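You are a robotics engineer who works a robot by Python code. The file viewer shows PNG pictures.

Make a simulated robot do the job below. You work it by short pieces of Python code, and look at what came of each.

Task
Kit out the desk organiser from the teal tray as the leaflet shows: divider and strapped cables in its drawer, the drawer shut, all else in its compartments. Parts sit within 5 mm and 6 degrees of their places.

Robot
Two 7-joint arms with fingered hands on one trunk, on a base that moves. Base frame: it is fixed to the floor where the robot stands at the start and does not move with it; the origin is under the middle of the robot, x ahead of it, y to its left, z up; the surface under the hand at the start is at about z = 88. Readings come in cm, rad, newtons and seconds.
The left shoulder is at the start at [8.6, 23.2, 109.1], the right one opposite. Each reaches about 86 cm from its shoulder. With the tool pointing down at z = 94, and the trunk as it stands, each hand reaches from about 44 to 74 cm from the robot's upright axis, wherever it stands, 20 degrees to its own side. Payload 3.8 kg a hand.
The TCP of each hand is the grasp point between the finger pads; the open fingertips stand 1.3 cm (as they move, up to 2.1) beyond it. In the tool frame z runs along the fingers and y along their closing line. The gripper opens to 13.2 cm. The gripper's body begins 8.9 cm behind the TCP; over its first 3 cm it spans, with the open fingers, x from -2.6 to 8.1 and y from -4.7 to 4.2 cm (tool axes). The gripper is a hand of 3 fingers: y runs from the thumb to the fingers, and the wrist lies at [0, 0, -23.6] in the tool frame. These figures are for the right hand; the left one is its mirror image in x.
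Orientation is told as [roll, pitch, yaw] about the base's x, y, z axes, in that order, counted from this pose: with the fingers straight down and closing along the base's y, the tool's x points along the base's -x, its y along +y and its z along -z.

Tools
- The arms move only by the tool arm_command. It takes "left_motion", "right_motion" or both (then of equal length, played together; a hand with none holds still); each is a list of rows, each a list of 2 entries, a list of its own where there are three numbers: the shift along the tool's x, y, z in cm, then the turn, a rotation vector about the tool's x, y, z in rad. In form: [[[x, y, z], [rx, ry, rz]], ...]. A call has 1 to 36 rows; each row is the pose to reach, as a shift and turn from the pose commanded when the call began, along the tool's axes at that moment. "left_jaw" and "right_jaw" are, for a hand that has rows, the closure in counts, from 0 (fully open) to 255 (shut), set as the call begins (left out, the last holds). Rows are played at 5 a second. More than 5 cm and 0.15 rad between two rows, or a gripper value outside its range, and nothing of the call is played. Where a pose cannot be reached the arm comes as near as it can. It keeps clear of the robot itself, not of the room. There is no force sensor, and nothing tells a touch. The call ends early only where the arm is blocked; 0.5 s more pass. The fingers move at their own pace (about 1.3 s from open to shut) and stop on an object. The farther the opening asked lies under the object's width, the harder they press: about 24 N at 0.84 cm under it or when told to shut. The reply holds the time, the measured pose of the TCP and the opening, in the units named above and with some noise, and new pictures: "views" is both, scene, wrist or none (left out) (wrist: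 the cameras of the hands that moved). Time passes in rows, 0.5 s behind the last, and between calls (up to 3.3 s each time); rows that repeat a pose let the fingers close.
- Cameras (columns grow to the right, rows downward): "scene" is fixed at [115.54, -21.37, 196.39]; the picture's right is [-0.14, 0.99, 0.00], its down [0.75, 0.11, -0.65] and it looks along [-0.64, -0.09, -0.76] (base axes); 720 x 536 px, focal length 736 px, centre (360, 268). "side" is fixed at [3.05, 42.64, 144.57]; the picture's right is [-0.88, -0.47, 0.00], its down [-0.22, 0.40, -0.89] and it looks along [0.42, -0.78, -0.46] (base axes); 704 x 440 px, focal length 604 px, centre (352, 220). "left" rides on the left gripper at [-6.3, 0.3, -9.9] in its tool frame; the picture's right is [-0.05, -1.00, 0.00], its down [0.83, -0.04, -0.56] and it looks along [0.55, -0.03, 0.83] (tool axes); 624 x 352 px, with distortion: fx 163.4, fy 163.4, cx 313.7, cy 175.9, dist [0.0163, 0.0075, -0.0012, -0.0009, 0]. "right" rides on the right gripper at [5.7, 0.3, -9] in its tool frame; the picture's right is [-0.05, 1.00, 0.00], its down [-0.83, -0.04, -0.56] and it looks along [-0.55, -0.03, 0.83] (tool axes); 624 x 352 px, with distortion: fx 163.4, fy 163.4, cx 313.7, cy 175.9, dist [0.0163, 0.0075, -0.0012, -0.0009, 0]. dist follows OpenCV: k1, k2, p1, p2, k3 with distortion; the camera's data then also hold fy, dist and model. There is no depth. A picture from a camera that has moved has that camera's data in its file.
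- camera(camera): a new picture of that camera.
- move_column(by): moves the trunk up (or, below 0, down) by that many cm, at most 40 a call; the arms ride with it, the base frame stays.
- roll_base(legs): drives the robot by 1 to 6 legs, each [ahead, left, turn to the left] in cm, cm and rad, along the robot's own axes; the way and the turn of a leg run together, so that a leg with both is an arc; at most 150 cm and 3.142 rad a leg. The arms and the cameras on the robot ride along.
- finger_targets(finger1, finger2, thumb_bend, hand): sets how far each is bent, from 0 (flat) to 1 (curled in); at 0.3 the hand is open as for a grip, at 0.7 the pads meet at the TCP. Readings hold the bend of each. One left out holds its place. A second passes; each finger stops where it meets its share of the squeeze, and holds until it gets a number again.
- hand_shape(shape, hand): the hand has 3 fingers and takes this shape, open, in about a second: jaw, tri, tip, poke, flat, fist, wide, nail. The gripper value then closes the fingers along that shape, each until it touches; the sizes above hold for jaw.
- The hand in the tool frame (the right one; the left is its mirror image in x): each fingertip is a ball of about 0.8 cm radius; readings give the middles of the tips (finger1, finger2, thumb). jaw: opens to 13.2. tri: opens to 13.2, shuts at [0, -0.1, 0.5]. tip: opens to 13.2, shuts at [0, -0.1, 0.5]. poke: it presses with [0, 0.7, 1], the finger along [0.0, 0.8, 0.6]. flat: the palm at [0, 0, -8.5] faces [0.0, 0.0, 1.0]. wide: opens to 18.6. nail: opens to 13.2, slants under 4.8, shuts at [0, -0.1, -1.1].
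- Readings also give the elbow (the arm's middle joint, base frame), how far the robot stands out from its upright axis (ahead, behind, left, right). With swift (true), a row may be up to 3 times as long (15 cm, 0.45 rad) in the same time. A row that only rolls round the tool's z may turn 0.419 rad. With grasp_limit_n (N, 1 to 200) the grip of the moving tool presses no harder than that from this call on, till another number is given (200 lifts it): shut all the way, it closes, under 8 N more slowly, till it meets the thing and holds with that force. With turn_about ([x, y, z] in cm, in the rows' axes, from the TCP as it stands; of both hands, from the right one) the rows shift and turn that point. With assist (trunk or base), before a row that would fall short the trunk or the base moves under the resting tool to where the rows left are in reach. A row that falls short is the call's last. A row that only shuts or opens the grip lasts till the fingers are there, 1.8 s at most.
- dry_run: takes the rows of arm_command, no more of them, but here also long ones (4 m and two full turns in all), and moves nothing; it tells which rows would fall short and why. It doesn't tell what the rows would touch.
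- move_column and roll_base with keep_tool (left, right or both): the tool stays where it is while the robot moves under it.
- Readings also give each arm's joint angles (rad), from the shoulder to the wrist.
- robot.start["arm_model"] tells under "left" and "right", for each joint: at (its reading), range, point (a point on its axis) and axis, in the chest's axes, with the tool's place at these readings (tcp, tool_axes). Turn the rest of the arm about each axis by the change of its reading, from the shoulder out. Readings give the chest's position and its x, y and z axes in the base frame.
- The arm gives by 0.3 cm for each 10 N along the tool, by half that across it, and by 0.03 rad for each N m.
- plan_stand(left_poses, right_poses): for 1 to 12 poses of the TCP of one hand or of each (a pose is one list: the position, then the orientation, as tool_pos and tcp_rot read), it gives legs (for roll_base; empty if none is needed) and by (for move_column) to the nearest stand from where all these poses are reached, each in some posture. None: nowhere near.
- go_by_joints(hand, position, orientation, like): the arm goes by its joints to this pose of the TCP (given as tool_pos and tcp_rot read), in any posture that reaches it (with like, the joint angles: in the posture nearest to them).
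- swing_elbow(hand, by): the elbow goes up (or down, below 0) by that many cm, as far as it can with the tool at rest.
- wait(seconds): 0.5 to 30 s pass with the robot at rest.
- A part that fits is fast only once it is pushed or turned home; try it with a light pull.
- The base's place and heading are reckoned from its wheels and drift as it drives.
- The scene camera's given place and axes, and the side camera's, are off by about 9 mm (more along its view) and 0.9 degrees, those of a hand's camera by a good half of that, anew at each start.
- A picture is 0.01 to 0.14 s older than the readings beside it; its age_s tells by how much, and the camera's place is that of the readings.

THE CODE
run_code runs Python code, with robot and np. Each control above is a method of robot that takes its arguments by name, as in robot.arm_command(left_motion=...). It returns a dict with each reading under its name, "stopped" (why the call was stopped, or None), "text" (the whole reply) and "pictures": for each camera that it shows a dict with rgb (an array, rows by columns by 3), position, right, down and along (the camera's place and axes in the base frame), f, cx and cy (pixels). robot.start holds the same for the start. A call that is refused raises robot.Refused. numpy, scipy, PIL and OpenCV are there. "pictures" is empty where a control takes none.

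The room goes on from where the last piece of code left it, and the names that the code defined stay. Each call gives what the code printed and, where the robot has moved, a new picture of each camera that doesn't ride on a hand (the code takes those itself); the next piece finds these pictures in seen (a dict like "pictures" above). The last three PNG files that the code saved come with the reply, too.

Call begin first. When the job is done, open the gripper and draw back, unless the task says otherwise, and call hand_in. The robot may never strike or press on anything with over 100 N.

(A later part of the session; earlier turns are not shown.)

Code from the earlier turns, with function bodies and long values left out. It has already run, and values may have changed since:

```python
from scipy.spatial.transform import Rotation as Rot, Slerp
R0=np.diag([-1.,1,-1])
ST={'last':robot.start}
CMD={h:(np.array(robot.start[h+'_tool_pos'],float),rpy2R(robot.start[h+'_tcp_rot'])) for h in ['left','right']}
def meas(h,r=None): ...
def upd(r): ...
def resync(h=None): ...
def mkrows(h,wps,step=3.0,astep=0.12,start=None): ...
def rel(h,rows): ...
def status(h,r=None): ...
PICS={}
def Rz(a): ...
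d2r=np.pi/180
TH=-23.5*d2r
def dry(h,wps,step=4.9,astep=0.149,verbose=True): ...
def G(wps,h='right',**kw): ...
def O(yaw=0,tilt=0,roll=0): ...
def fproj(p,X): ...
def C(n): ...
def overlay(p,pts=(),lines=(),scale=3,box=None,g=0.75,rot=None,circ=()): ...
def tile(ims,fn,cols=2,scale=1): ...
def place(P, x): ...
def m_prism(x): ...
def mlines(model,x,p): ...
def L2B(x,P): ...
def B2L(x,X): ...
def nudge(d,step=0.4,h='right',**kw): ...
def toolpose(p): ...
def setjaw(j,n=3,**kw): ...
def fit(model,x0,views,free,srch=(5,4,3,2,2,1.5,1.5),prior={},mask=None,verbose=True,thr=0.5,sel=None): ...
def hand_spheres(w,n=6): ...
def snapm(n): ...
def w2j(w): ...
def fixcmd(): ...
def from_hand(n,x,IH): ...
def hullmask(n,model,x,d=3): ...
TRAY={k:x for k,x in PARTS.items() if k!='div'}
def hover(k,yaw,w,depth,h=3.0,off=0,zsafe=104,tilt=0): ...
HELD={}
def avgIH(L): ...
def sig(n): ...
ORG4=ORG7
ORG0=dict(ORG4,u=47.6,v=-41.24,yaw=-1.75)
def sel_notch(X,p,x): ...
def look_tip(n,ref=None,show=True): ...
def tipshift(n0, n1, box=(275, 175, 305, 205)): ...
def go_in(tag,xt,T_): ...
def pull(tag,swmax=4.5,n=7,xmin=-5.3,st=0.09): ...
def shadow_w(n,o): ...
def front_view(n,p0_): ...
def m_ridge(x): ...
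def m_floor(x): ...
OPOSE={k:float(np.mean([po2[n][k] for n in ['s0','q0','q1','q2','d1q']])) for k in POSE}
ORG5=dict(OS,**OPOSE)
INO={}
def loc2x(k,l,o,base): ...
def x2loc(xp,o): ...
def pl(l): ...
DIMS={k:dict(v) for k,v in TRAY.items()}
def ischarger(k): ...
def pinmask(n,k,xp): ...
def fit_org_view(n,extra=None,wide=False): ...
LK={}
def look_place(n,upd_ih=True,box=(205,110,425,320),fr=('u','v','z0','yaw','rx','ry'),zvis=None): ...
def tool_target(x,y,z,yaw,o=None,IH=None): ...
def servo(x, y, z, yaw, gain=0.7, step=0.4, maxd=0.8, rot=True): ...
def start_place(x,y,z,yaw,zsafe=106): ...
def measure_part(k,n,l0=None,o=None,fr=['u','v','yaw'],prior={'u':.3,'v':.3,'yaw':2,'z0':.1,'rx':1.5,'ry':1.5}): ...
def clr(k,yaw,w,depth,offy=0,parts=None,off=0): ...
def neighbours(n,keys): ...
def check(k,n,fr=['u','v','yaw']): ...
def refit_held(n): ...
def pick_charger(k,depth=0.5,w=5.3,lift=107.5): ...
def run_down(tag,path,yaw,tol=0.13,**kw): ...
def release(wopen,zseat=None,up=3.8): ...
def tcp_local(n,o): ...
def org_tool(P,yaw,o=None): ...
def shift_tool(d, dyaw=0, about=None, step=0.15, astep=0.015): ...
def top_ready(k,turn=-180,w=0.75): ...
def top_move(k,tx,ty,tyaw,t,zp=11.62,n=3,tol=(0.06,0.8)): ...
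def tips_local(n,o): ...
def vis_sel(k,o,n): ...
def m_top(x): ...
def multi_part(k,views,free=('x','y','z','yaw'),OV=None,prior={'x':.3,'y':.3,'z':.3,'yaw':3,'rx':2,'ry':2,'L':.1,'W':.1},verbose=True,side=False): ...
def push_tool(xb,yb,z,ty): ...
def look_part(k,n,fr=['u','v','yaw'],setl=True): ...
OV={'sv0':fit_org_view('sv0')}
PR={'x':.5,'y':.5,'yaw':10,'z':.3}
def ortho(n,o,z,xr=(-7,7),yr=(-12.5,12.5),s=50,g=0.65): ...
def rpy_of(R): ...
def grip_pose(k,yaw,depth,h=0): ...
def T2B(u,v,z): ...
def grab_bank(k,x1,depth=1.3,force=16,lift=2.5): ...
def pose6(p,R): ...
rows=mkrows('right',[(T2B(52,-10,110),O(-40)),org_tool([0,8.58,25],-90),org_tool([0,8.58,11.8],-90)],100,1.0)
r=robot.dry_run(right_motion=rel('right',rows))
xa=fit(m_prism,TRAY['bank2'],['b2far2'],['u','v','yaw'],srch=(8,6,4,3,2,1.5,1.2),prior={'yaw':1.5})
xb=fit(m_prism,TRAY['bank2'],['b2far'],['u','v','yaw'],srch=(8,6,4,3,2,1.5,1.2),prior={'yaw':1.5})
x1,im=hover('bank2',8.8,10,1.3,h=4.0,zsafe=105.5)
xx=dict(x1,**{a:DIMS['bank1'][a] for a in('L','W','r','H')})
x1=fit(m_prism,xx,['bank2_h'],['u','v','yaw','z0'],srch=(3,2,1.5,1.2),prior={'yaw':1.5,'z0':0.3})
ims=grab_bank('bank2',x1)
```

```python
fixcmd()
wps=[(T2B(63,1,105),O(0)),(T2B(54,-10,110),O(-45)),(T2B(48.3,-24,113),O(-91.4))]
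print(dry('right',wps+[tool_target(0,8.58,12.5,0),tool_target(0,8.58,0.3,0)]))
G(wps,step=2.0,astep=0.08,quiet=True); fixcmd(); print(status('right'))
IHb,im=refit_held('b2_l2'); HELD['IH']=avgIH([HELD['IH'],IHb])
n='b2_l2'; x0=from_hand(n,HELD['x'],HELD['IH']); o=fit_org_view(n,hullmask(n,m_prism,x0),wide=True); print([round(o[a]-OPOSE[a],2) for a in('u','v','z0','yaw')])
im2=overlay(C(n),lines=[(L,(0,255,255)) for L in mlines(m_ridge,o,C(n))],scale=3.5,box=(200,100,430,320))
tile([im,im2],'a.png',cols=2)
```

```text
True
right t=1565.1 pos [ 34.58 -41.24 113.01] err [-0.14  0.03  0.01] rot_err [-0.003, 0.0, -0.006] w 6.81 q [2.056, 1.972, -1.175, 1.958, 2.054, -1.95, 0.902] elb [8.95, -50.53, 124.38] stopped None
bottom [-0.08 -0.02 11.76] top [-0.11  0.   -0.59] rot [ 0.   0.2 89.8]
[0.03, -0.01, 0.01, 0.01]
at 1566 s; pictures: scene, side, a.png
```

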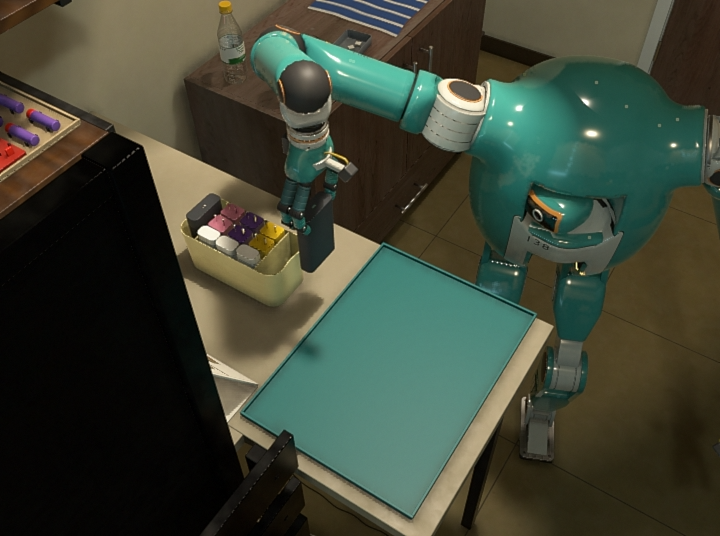

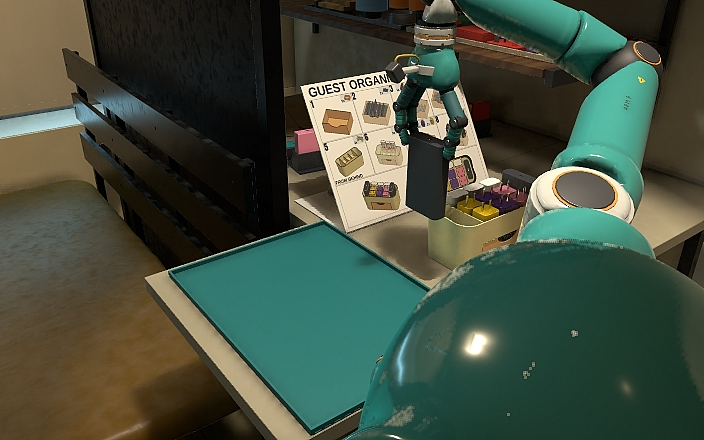

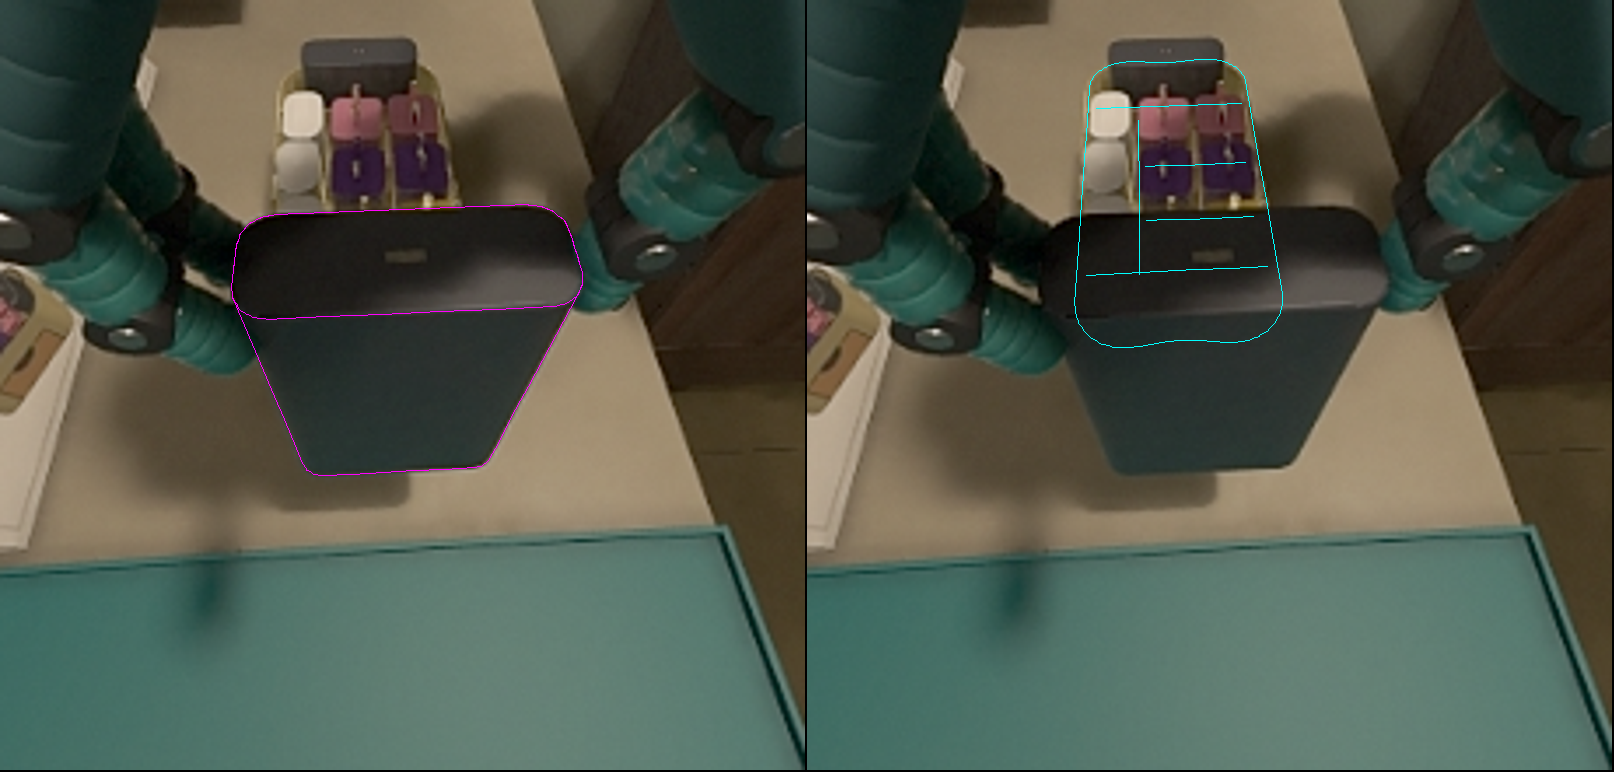

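```python
HELD['IH']=IHb
G([tool_target(0,8.7,13.3,0)],step=1.2,quiet=True); fixcmd()
G([tool_target(0,8.7,11.8,0)],step=0.6,quiet=True); LK.clear(); LK['tgt']=(0,8.7,11.8,0)
im=look_place('b2a'); print('by grip',pl(LK['l0']),LK['l0']['rx'],LK['l0']['ry']); 
tile([im,overlay(C('b2a'),lines=[],scale=3.6,box=(205,110,425,320),g=0.65)],'a.png',cols=2); print(status('right'))
```

```text
b2a x=-0.31 y=8.57 z=11.78 yaw=-0.18 tx=-0.38 ty=8.57 | slip bottom [0.03 0.05 0.01] top [-0.01 -0.02  0.01] w 6.8 | org [0.12, 0.06, 0.04, 0.08] err [-0.06 -0.09  0.05]
by grip x=-0.36 y=8.54 z=11.78 yaw=-0.41 tx=-0.36 ty=8.57 -0.1303128677429516 -0.024281384930795784
right t=1568.8 pos [ 31.53 -48.95 111.56] err [-0.06 -0.09  0.05] rot_err [-0.002, 0.001, -0.008] w 6.8 q [2.047, 2.136, -1.271, 1.869, 1.963, -1.943, 0.611] elb [4.07, -50.85, 123.5] stopped None
at 1569 s; pictures: scene, side, a.png
```

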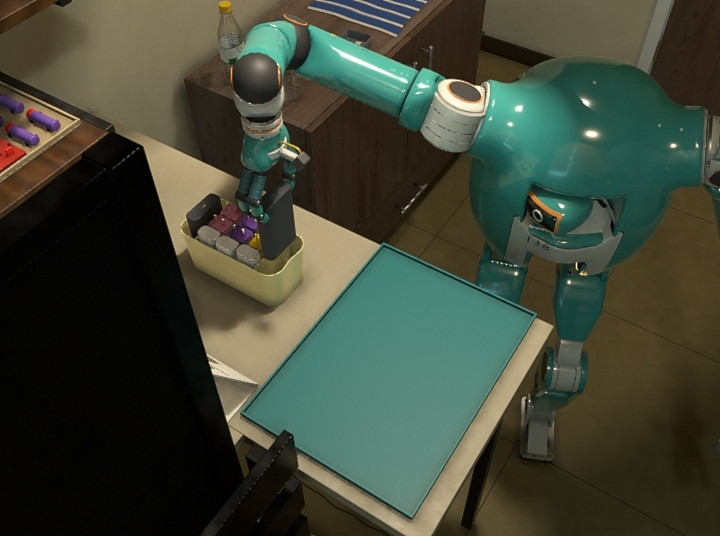

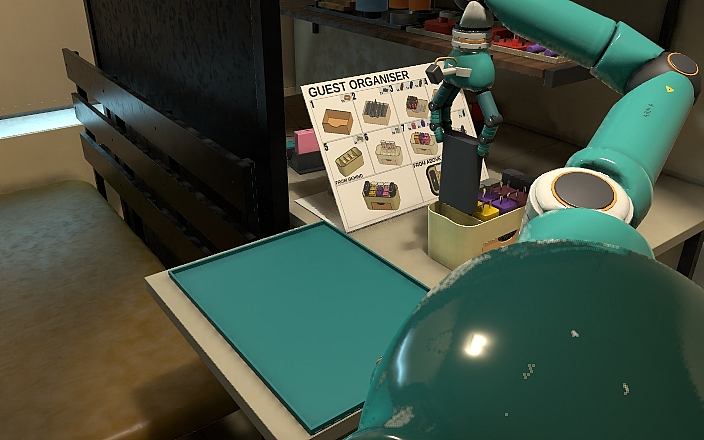

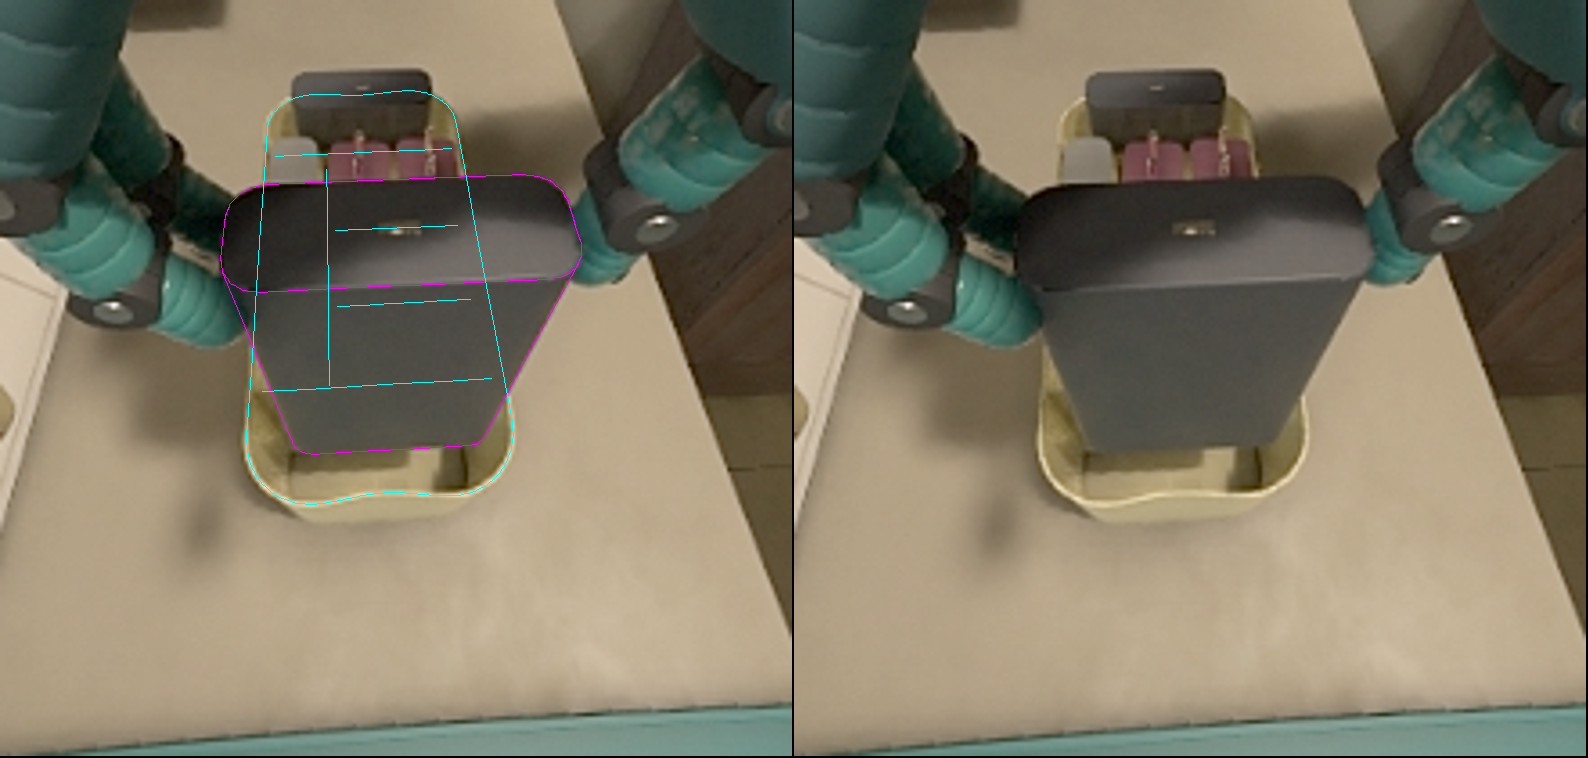

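```python
ok=run_down('b2b',[(0,8.72,10.9),(0,8.72,9.2),(0,8.68,6.5),(0,8.64,3.5)],0,step=0.5,gain=0.8); print(ok,status('right'))
```

```text
b2b0 x=0.04 y=8.69 z=10.96 yaw=0.26 tx=0.01 ty=8.70 | slip bottom [ 0.02  0.03 -0.  ] top [-0. -0. -0.] w 6.8 | org [0.21, 0.12, 0.08, 0.04] err [-0.07  0.03 -0.02]
     by grip: x=0.01 y=8.67 z=10.96 yaw=0.10 tx=0.02 ty=8.70
b2b1 x=-0.00 y=8.66 z=9.23 yaw=0.20 tx=0.00 ty=8.66 | slip bottom [ 0.03  0.03 -0.01] top [ 0.01  0.02 -0.01] w 6.8 | org [0.15, 0.19, 0.07, 0.05] err [-0.08 -0.15  0.15]
     by grip: x=-0.03 y=8.63 z=9.22 yaw=0.14 tx=-0.02 ty=8.65
b2b2 x=0.01 y=8.69 z=6.33 yaw=0.27 tx=-0.05 ty=8.62 | slip bottom [ 0.1   0.06 -0.01] top [ 0.01  0.03 -0.01] w 6.8 | org [0.21, 0.13, 0.11, 0.01] err [-0.03 -0.11  0.08]
     by grip: x=-0.05 y=8.59 z=6.33 yaw=0.09 tx=-0.08 ty=8.61
b2b3 x=-0.03 y=8.78 z=3.43 yaw=0.17 tx=0.00 ty=8.65 | slip bottom [0.05 0.05 0.01] top [-0.01  0.03  0.01] w 6.8 | org [0.2, 0.23, 0.02, 0.02] err [-0.12  0.06  0.01]
     by grip: x=-0.07 y=8.73 z=3.44 yaw=0.10 tx=-0.02 ty=8.65
True right t=1575.9 pos [ 31.86 -48.79 103.31] err [-0.12  0.06  0.01] rot_err [0.001, 0.004, 0.0] w 6.8 q [1.925, 2.201, -1.428, 1.997, 1.915, -1.662, 0.574] elb [2.25, -50.58, 123.28] stopped None
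at 1576 s; pictures: scene, side, a.png
```

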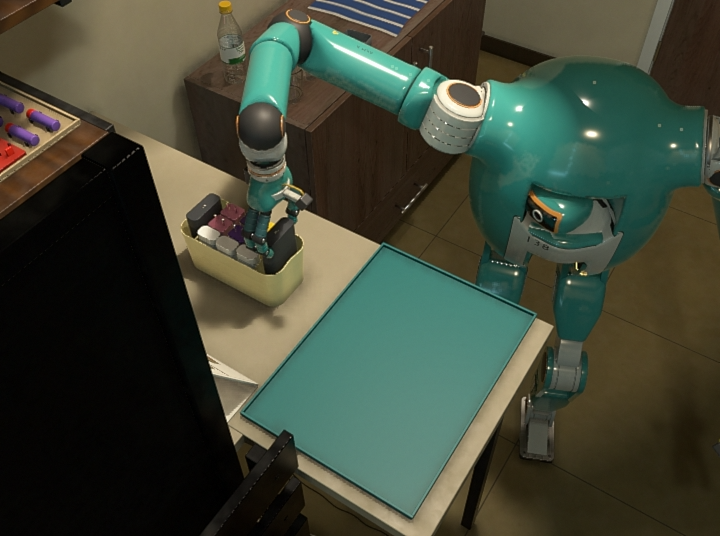

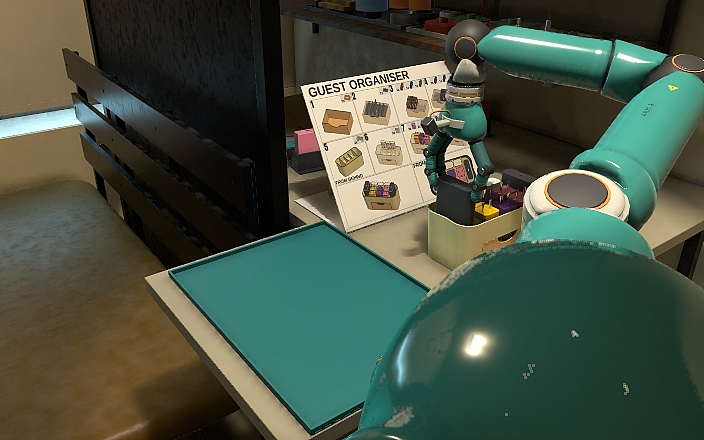

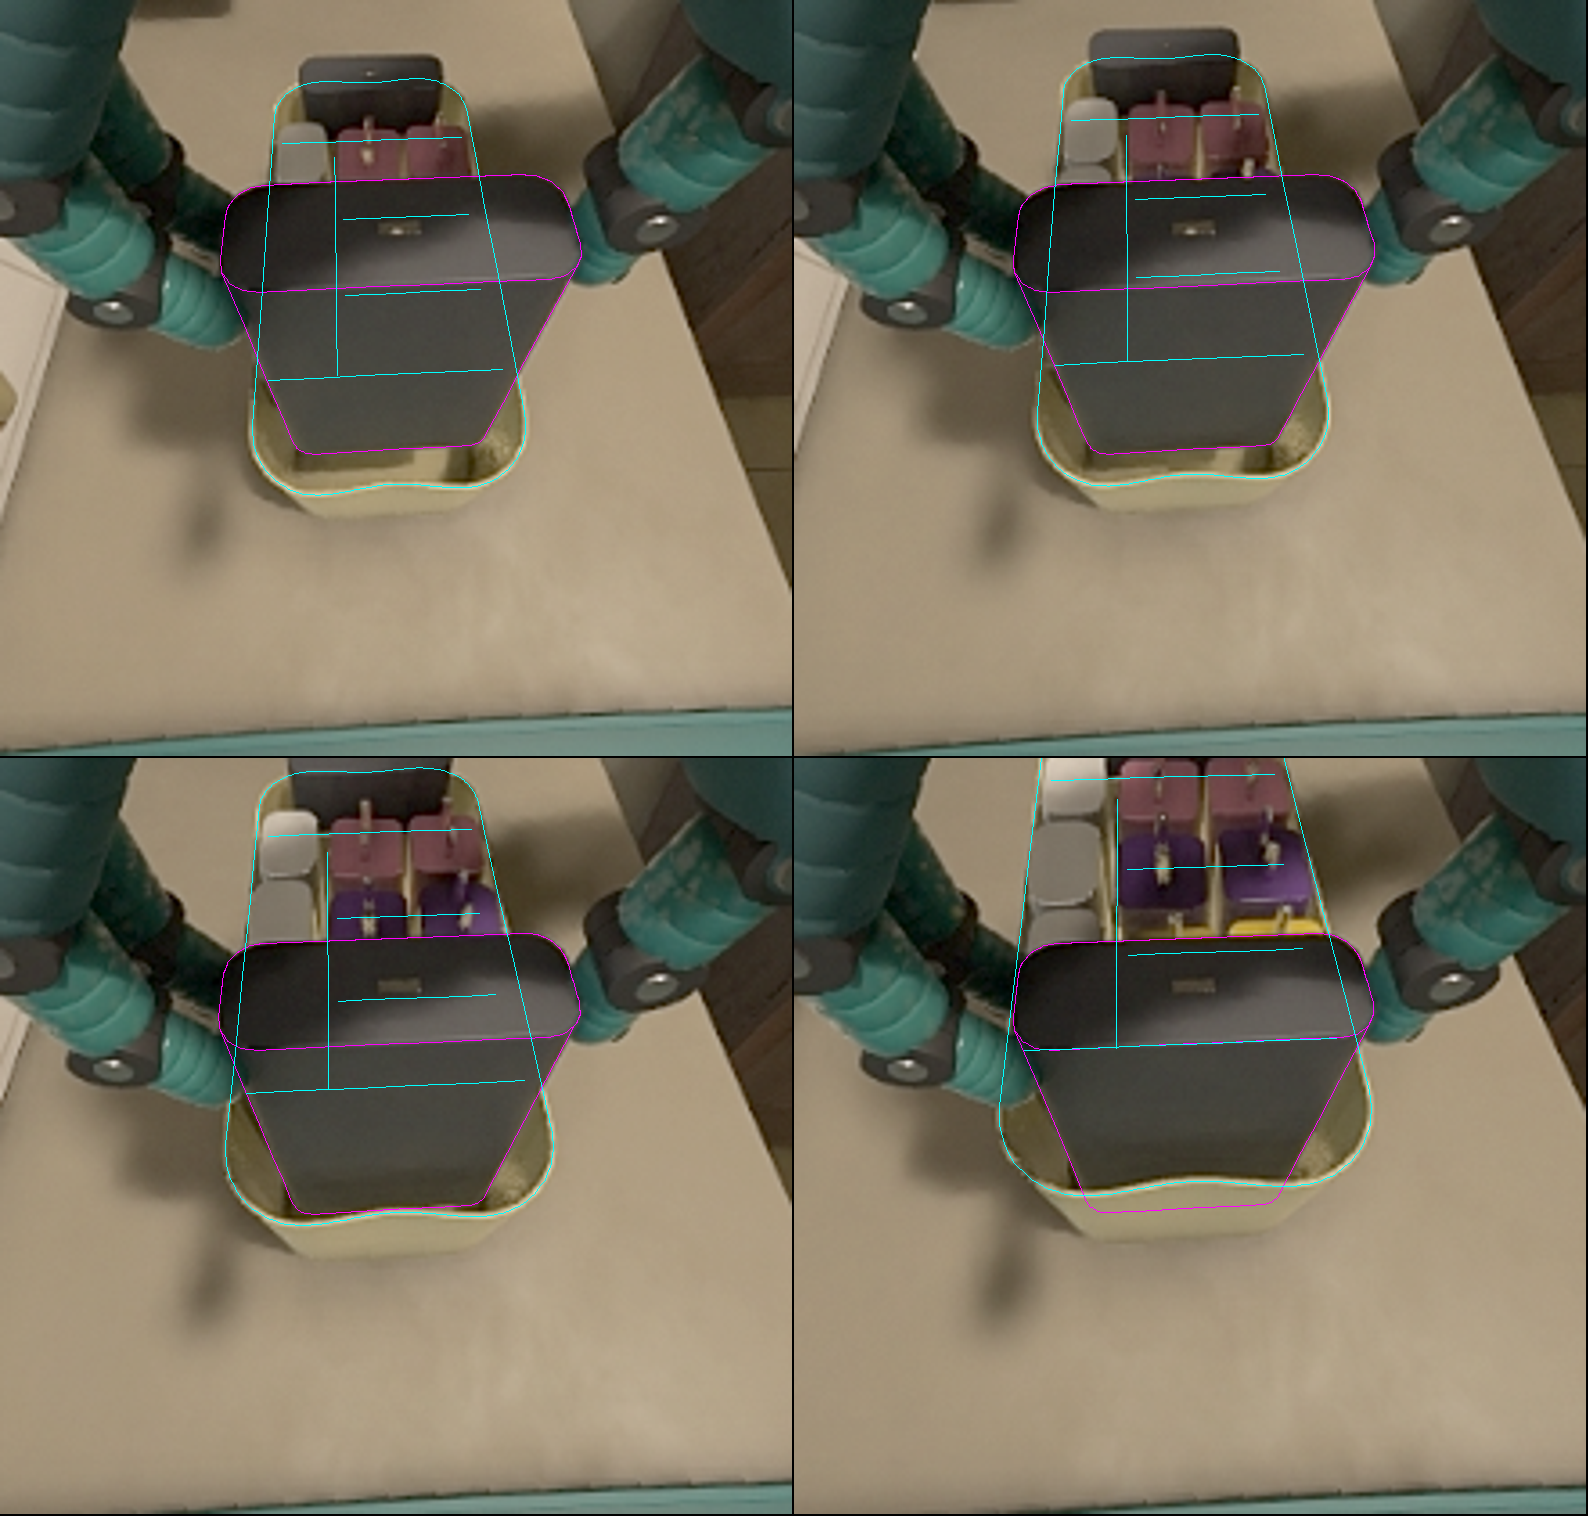

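```python
ok=run_down('b2c',[(0,8.62,1.6),(0,8.6,0.9),(0,8.6,0.58)],0,step=0.3,gain=0.6); print(ok)
if ok:
    ims=[]
    for i in range(4):
        nudge([0,0,-0.14],0.15); ims.append(look_place(f'b2d{i}')); print('    by grip',pl(LK['l0']),'meas z',meas('right')[0][2],'cmd',round(CMD['right'][0][2],2))
        if LK['l']['z']<0.43 and i>=1 or abs(LK['slipt'][2])>0.1: break
    tile(ims[-2:],'a.png',cols=2)
```

```text
b2c0 x=0.08 y=8.69 z=1.65 yaw=-0.01 tx=0.07 ty=8.66 | slip bottom [0.02 0.01 0.04] top [-0.02  0.01  0.04] w 6.8 | org [0.21, 0.24, 0.07, 0.06] err [-0.03 -0.13 -0.01]
     by grip: x=0.07 y=8.67 z=1.69 yaw=0.04 tx=0.06 ty=8.69
b2c1 x=0.09 y=8.66 z=0.96 yaw=-0.06 tx=0.10 ty=8.63 | slip bottom [0.02 0.   0.02] top [-0.01  0.01  0.02] w 6.8 | org [0.24, 0.17, 0.1, 0.09] err [-0.06 -0.07 -0.09]
     by grip: x=0.08 y=8.64 z=0.98 yaw=-0.03 tx=0.09 ty=8.64
b2c2 x=-0.01 y=8.68 z=0.59 yaw=0.12 tx=-0.02 ty=8.63 | slip bottom [0.06 0.03 0.01] top [-0.01  0.02  0.01] w 6.8 | org [0.09, 0.09, 0.04, 0.04] err [ 0.   -0.01  0.12]
     by grip: x=-0.04 y=8.62 z=0.60 yaw=0.09 tx=-0.04 ty=8.64
True
b2d0 x=0.02 y=8.66 z=0.48 yaw=0.06 tx=0.01 ty=8.63 | slip bottom [0.05 0.02 0.01] top [-0.01  0.02  0.01] w 6.8 | org [0.15, 0.13, 0.08, 0.08] err [ 0.   -0.02  0.12]
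    by grip x=0.00 y=8.62 z=0.49 yaw=0.04 tx=-0.00 ty=8.63 meas z 100.3 cmd 100.18
b2d1 x=0.01 y=8.65 z=0.45 yaw=0.08 tx=0.03 ty=8.63 | slip bottom [0.03 0.   0.01] top [-0.01  0.02  0.01] w 6.8 | org [0.15, 0.13, 0.09, 0.08] err [ 0.02 -0.02  0.23]
    by grip x=0.01 y=8.62 z=0.46 yaw=0.03 tx=0.01 ty=8.64 meas z 100.27 cmd 100.04
b2d2 x=-0.02 y=8.67 z=0.47 yaw=0.16 tx=-0.05 ty=8.61 | slip bottom [ 0.06  0.04 -0.02] top [-0.    0.02 -0.02] w 6.8 | org [0.26, 0.19, 0.07, 0.08] err [-0.05 -0.02  0.35]
    by grip x=-0.06 y=8.61 z=0.45 yaw=-0.01 tx=-0.07 ty=8.61 meas z 100.25 cmd 99.9
b2d3 x=-0.02 y=8.67 z=0.46 yaw=0.02 tx=-0.04 ty=8.61 | slip bottom [ 0.05  0.03 -0.03] top [-0.01  0.02 -0.03] w 6.79 | org [0.26, 0.19, 0.07, 0.09] err [-0.08 -0.07  0.4 ]
    by grip x=-0.05 y=8.62 z=0.43 yaw=-0.03 tx=-0.07 ty=8.62 meas z 100.16 cmd 99.76
at 1584 s; pictures: scene, side, a.png
```

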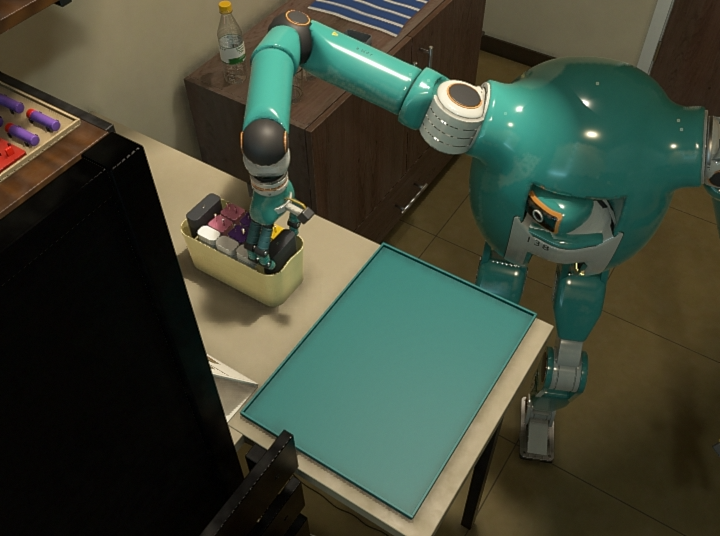

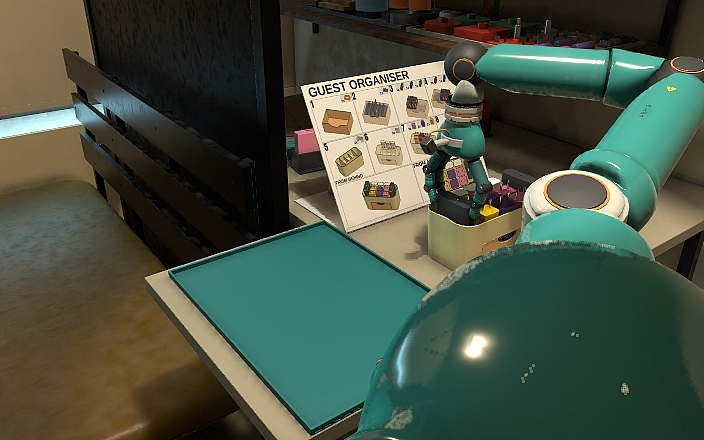

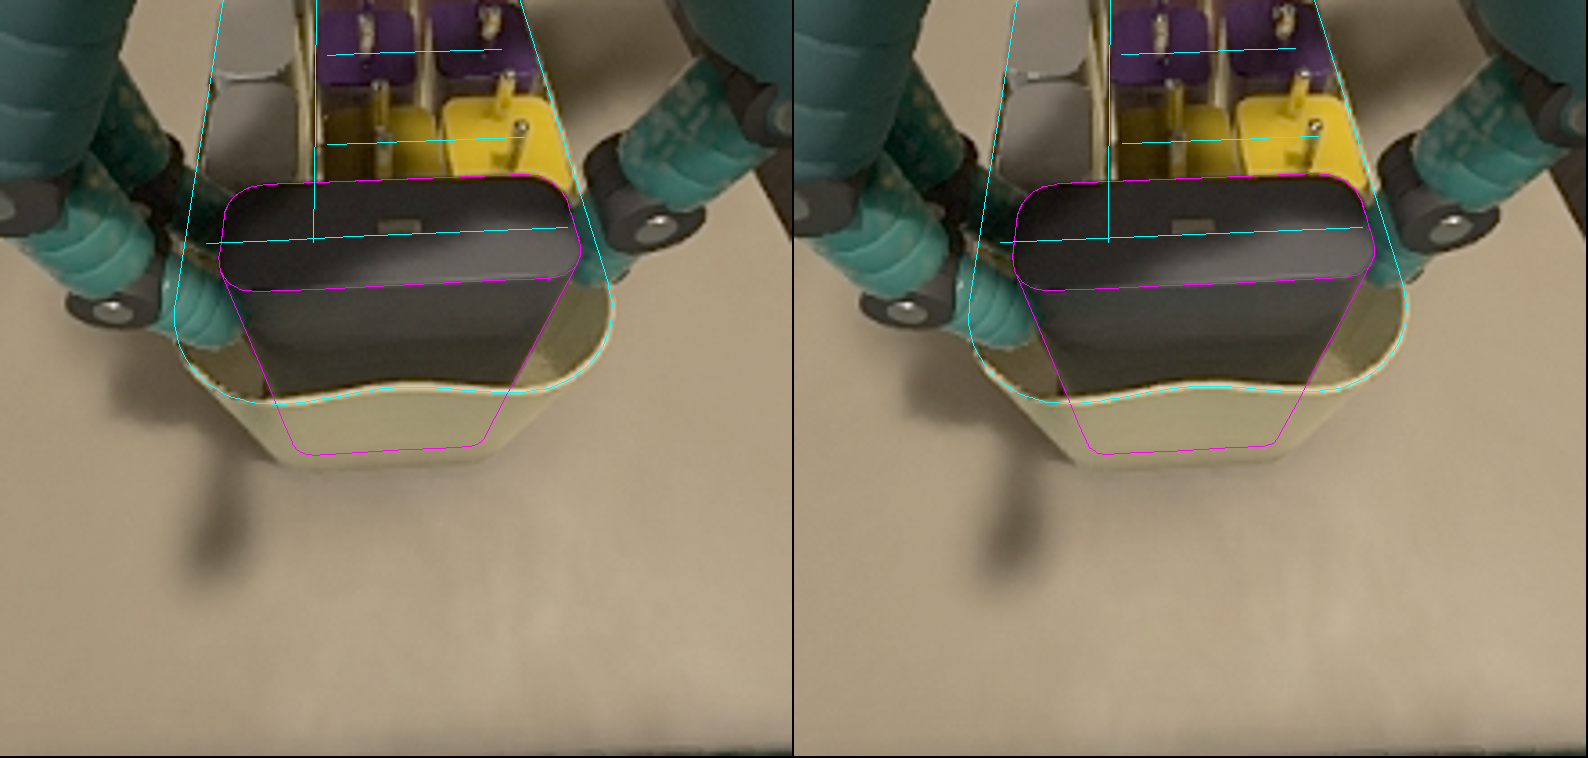

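```python
nudge([0,0,0.38],0.15); print(status('right'))
setjaw(255,3,grasp_limit_n=4)
release(9.0,zseat=0.42,up=4.0); print(status('right'))
```

```text
right t=1584.8 pos [ 31.76 -49.02 100.21] err [-0.1  -0.1   0.07] rot_err [-0.004, 0.005, 0.003] w 6.8 q [1.92, 2.211, -1.513, 2.04, 1.871, -1.574, 0.578] elb [2.0, -50.19, 122.84] stopped None
after release x=-0.02 y=8.63 z=0.49 yaw=0.19 tx=-0.02 ty=8.63 w 8.87
from above x=-0.04 y=8.60 z=0.42 yaw=0.31 tx=-0.04 ty=8.60
right t=1591.7 pos [ 31.65 -48.89 104.3 ] err [-0.21  0.03  0.16] rot_err [-0.003, 0.002, 0.003] w 8.87 q [1.944, 2.203, -1.407, 1.993, 1.918, -1.698, 0.579] elb [2.57, -50.15, 123.12] stopped None
at 1592 s; pictures: scene, side, b.png
```

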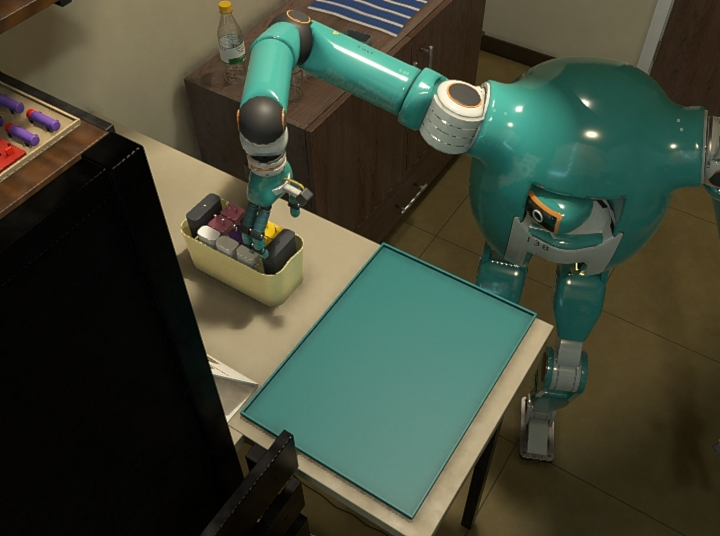

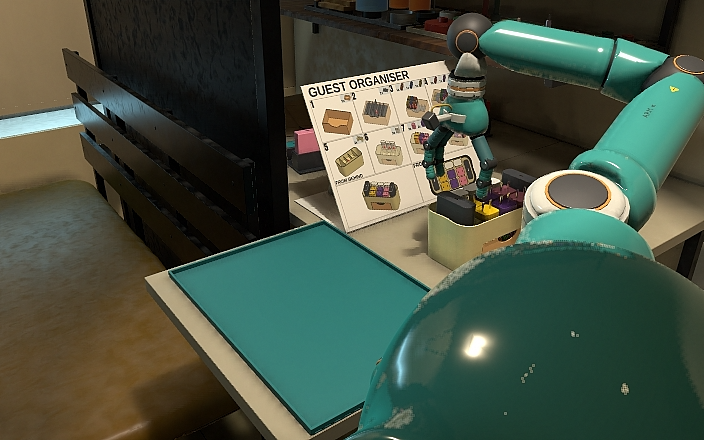

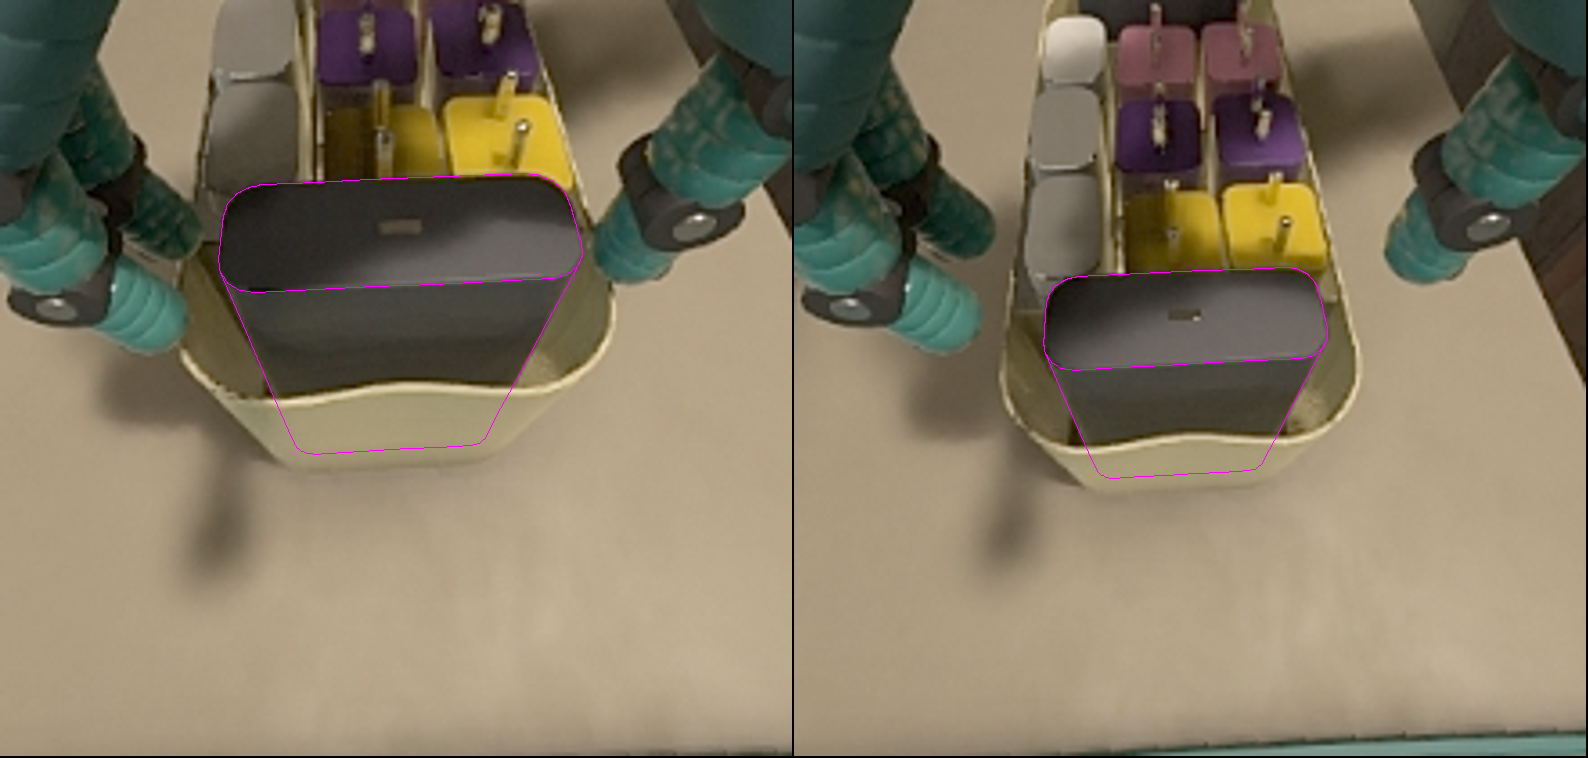

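```python
nudge([0,0,4],1.5); setjaw(w2j(12),4)
r=upd(robot.roll_base(legs=[[0,0,-0.25],[-5.5,-2.0,0]],keep_tool='right')); print(r['stopped']); upd(robot.wait(seconds=1.0)); resync(); print(ST['last']['robot x, y, heading'],status('right'))
VW=[]
def view(n,P,yaw,via=None):
    G((via or [])+[org_tool(P,yaw)],step=1.5,astep=0.1,quiet=True); fixcmd(); snapm(n); OV[n]=fit_org_view(n,wide=True); VW.append(n)
    print(n,[round(OV[n][a]-OPOSE[a],2) for a in('u','v','z0','yaw')])
view('fv0',[0,2.0,16.5],-90,via=[org_tool([0,2.0,19],-90)])
view('fv1',[0,-3.0,16.5],-90)
view('fv2',[0,-7.5,16.5],-90)
view('fv3',[3.0,-3.5,17.5],0,via=[org_tool([0,-5,18],-90),org_tool([2,-3.5,18],0)])
view('fv4',[3.0,3.5,17.5],0)
view('fv5',[0,6.0,16.5],90,via=[org_tool([1,4,18],45),org_tool([0,6,18],90)])
view('fv6',[0,0.5,16.5],90)
tile([overlay(C(n),lines=[(L,(0,255,255)) for L in mlines(m_ridge,OV[n],C(n))],scale=1.6,box=(120,20,500,352),g=0.7) for n in VW[:6]],'a.png',cols=3)
```

```text
None
[-0.82, 3.86, -0.342] right t=1599.5 pos [ 31.59 -48.81 108.08] err [0. 0. 0.] rot_err [0.0, 0.0, 0.0] w 11.98 q [2.028, 1.578, -1.342, 1.602, 1.88, -1.789, 0.607] elb [2.67, -50.8, 124.26] stopped None
fv0 [-0.17, -0.13, 0.14, -0.17]
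fv1 [-0.15, -0.05, 0.19, -0.14]
fv2 [-0.15, -0.02, 0.1, -0.19]
fv3 [-0.26, -0.06, 0.0, -0.04]
fv4 [-0.25, 0.04, -0.05, -0.04]
fv5 [-0.27, 0.06, 0.13, -0.21]
fv6 [-0.13, 0.02, 0.08, -0.12]
at 1617 s; pictures: scene, side, a.png
```

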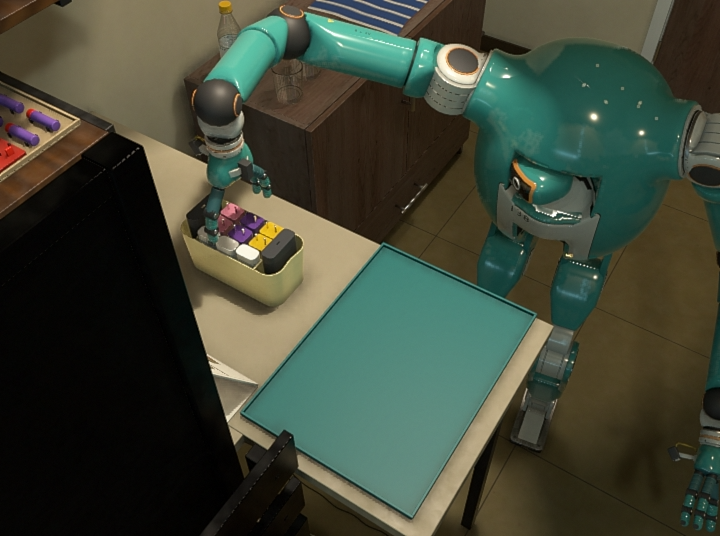

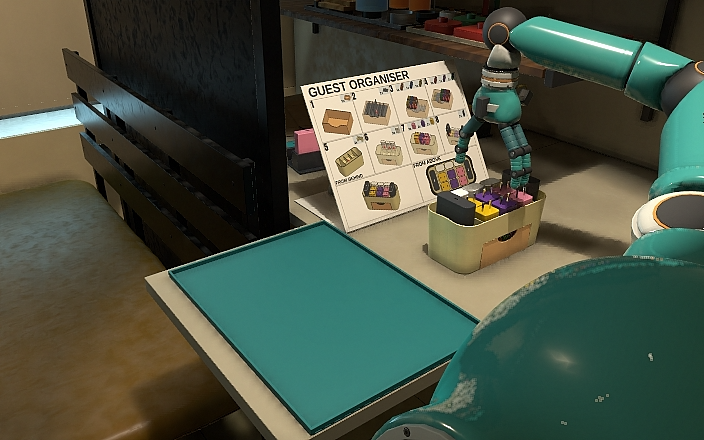

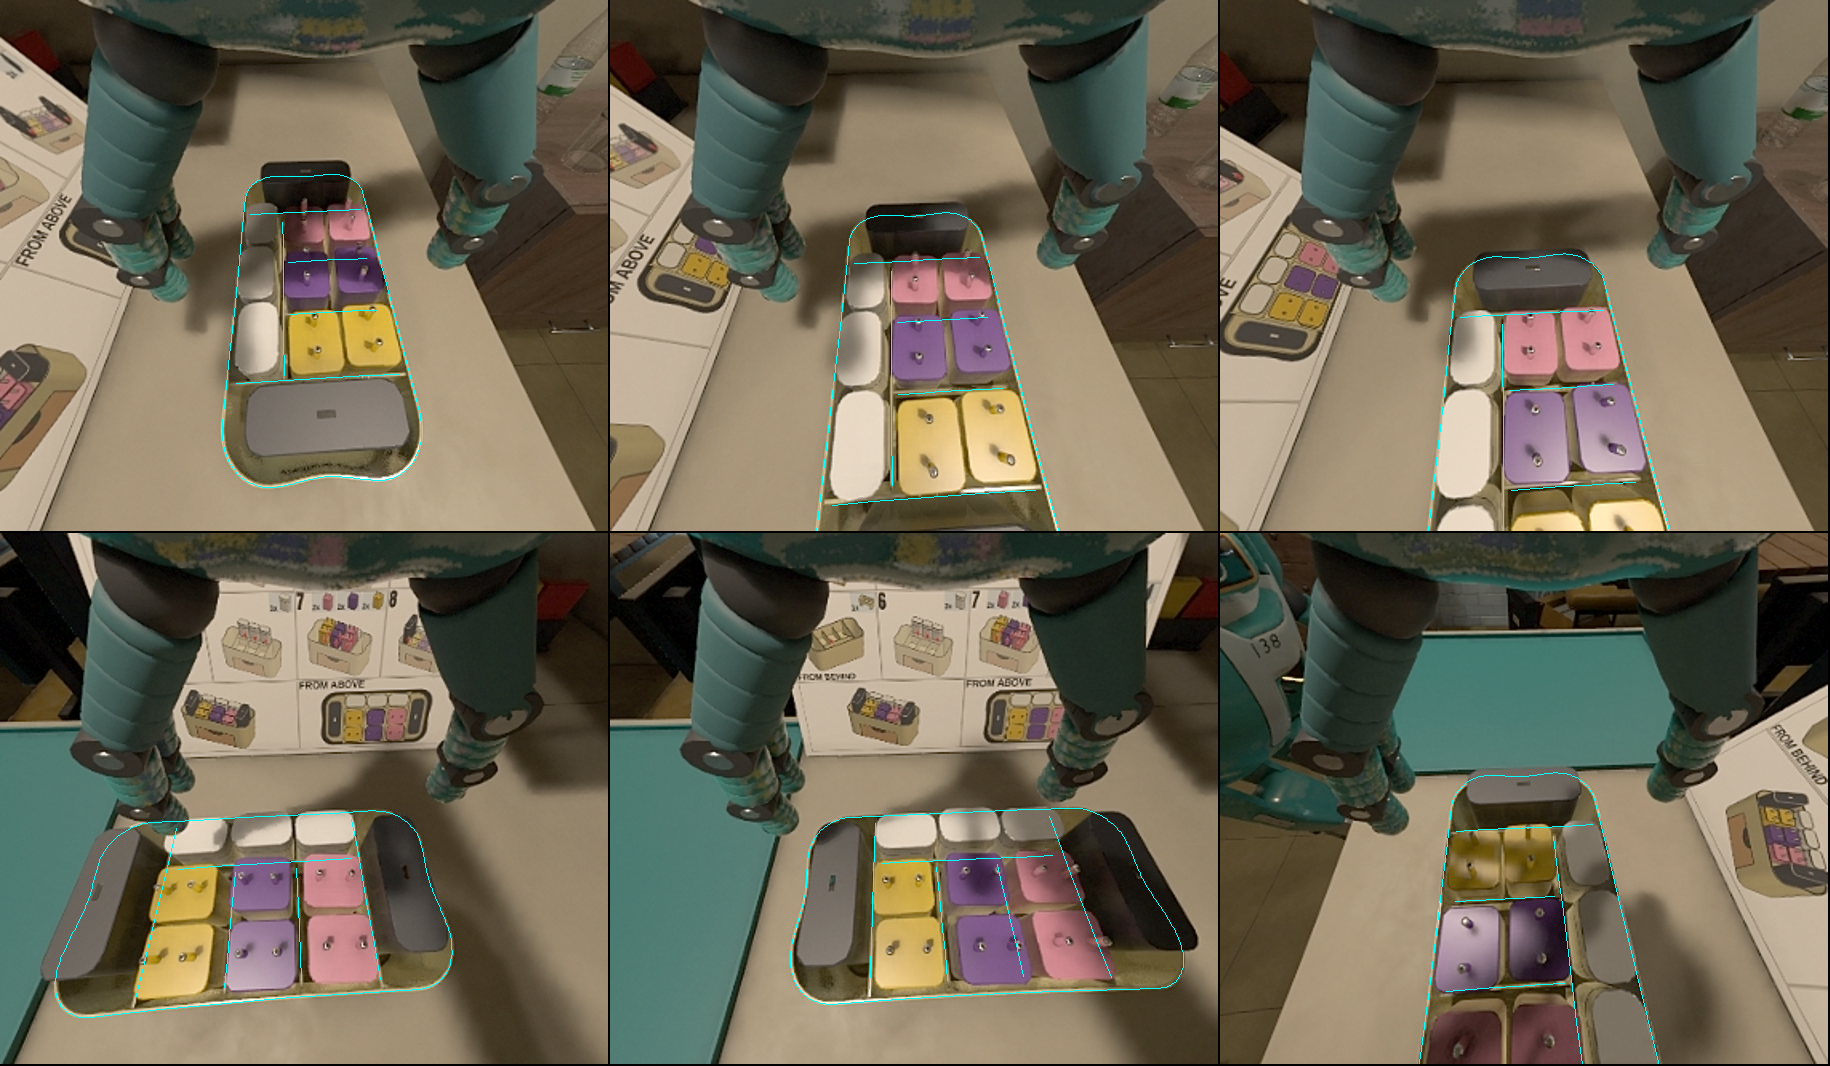

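```python
TG={'case3':(3.66,-4.38,-90),'case1':(3.66,0,-90),'case2':(3.66,4.38,90),'yellow2':(0.23,4.5,90),'yellow1':(-3.27,4.5,90),'purple2':(0.23,0,90),'purple1':(-3.27,0,90),'pink2':(0.23,-4.5,90),'pink1':(-3.27,-4.5,90),'bank1':(0,-8.58,0),'bank2':(0,8.58,0)}
FIN={}
for k,t in TG.items():
    vs=[]
    for n in VW:
        uv=fproj(C(n),place(np.array([[0,0,DIMS[k]['H']]]),loc2x(k,INO[k],OV[n],DIMS[k])))[0][0]
        if 25<uv[0]<600 and 30<uv[1]<320: vs.append(n)
    try:
        l=multi_part(k,vs,free=('x','y','z','yaw'),OV=OV,prior=PR,verbose=False)
    except Exception as e:
        print(k,'err',e); continue
    FIN[k]=l
    print(f"{k:8s} dx {l['x']-t[0]:+.2f} dy {l['y']-t[1]:+.2f} z {l['z']:.2f} dist {np.hypot(l['x']-t[0],l['y']-t[1]):.2f} dyaw {l['yaw']-t[2]:+.1f} views {len(vs)}")
ims=[]
for n in ['fv1','fv3','fv4','fv6']:
    L=[]
    for k,l in FIN.items(): L+=mlines(m_prism,loc2x(k,l,OV[n],DIMS[k]),C(n))[:1]
    ims.append(overlay(C(n),lines=L,scale=2.9,box=(140,120,490,352),g=0.65))
tile(ims,'a.png',cols=2)
```

```text
case3    dx +0.01 dy -0.06 z 5.94 dist 0.06 dyaw +0.1 views 6
case1    dx +0.19 dy -0.07 z 5.93 dist 0.20 dyaw +0.4 views 7
case2    dx -0.08 dy +0.01 z 5.93 dist 0.08 dyaw +0.9 views 6
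yellow2  dx -0.11 dy +0.18 z 5.94 dist 0.21 dyaw +0.8 views 6
yellow1  dx -0.08 dy -0.02 z 6.09 dist 0.08 dyaw -1.2 views 6
purple2  dx +0.14 dy -0.04 z 5.86 dist 0.15 dyaw -1.3 views 7
purple1  dx -0.13 dy -0.22 z 6.00 dist 0.26 dyaw +0.9 views 7
pink2    dx +0.10 dy -0.19 z 5.88 dist 0.21 dyaw -3.0 views 6
pink1    dx -0.06 dy -0.23 z 5.88 dist 0.24 dyaw -1.3 views 6
bank1    dx -0.05 dy -0.02 z 0.44 dist 0.05 dyaw -0.5 views 5
bank2    dx +0.01 dy +0.02 z 0.54 dist 0.02 dyaw -0.5 views 5
at 1617 s; pictures: none, as the robot has not moved
```

```python
P0,Rd=toolpose('d1'); tp=(L2B(ORG4,B2L(ORG0,P0)),Rz((ORG4['yaw']-ORG0['yaw'])*d2r)@Rd)
print('d1 in org',B2L(ORG5,tp[0]),Rot.from_matrix(Rz(-TH)@tp[1]@R0.T).as_euler('ZYX')/d2r, ORG4['u'],ORG4['v'],ORG4['yaw'])
print([n for n in PICS if n.startswith(('d','sd','cl','fl'))])
wps=[org_tool([0,0.5,20],90),org_tool([-3,0.5,20],0),org_tool([-10,0.5,20],0),(tp[0]+[0,0,9],tp[1]),tp]
print(dry('right',wps))
S=hand_spheres(13.2); X=B2L(ORG5,S[:,:3]@tp[1].T+tp[0]); print('hand x max',(X[:,0]+S[:,3]).max(),'z min',(X[:,2]-S[:,3]).min())
```

```text
d1 in org [-11.58   0.29   9.9 ] [  0.19 -15.21  -0.13] 48.23256856050044 -41.12172643706437 -1.7176818897247204
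['d0', 'd1', 'd2', 'd3', 'd4', 'd5', 'flat0', 'flat100', 'd1a', 'd1b', 'd1c', 'd1d', 'd2a', 'd2b', 'd2c', 'd2d', 'd3a', 'd3b', 'd3c', 'd3d', 'd4a', 'd4b', 'd4c', 'd4d', 'd1n', 'd0n', 'd1p', 'd0p', 'd1q']
True
hand x max -9.693151728845335 z min 8.2860841225698
at 1617 s; pictures: scene, side
```

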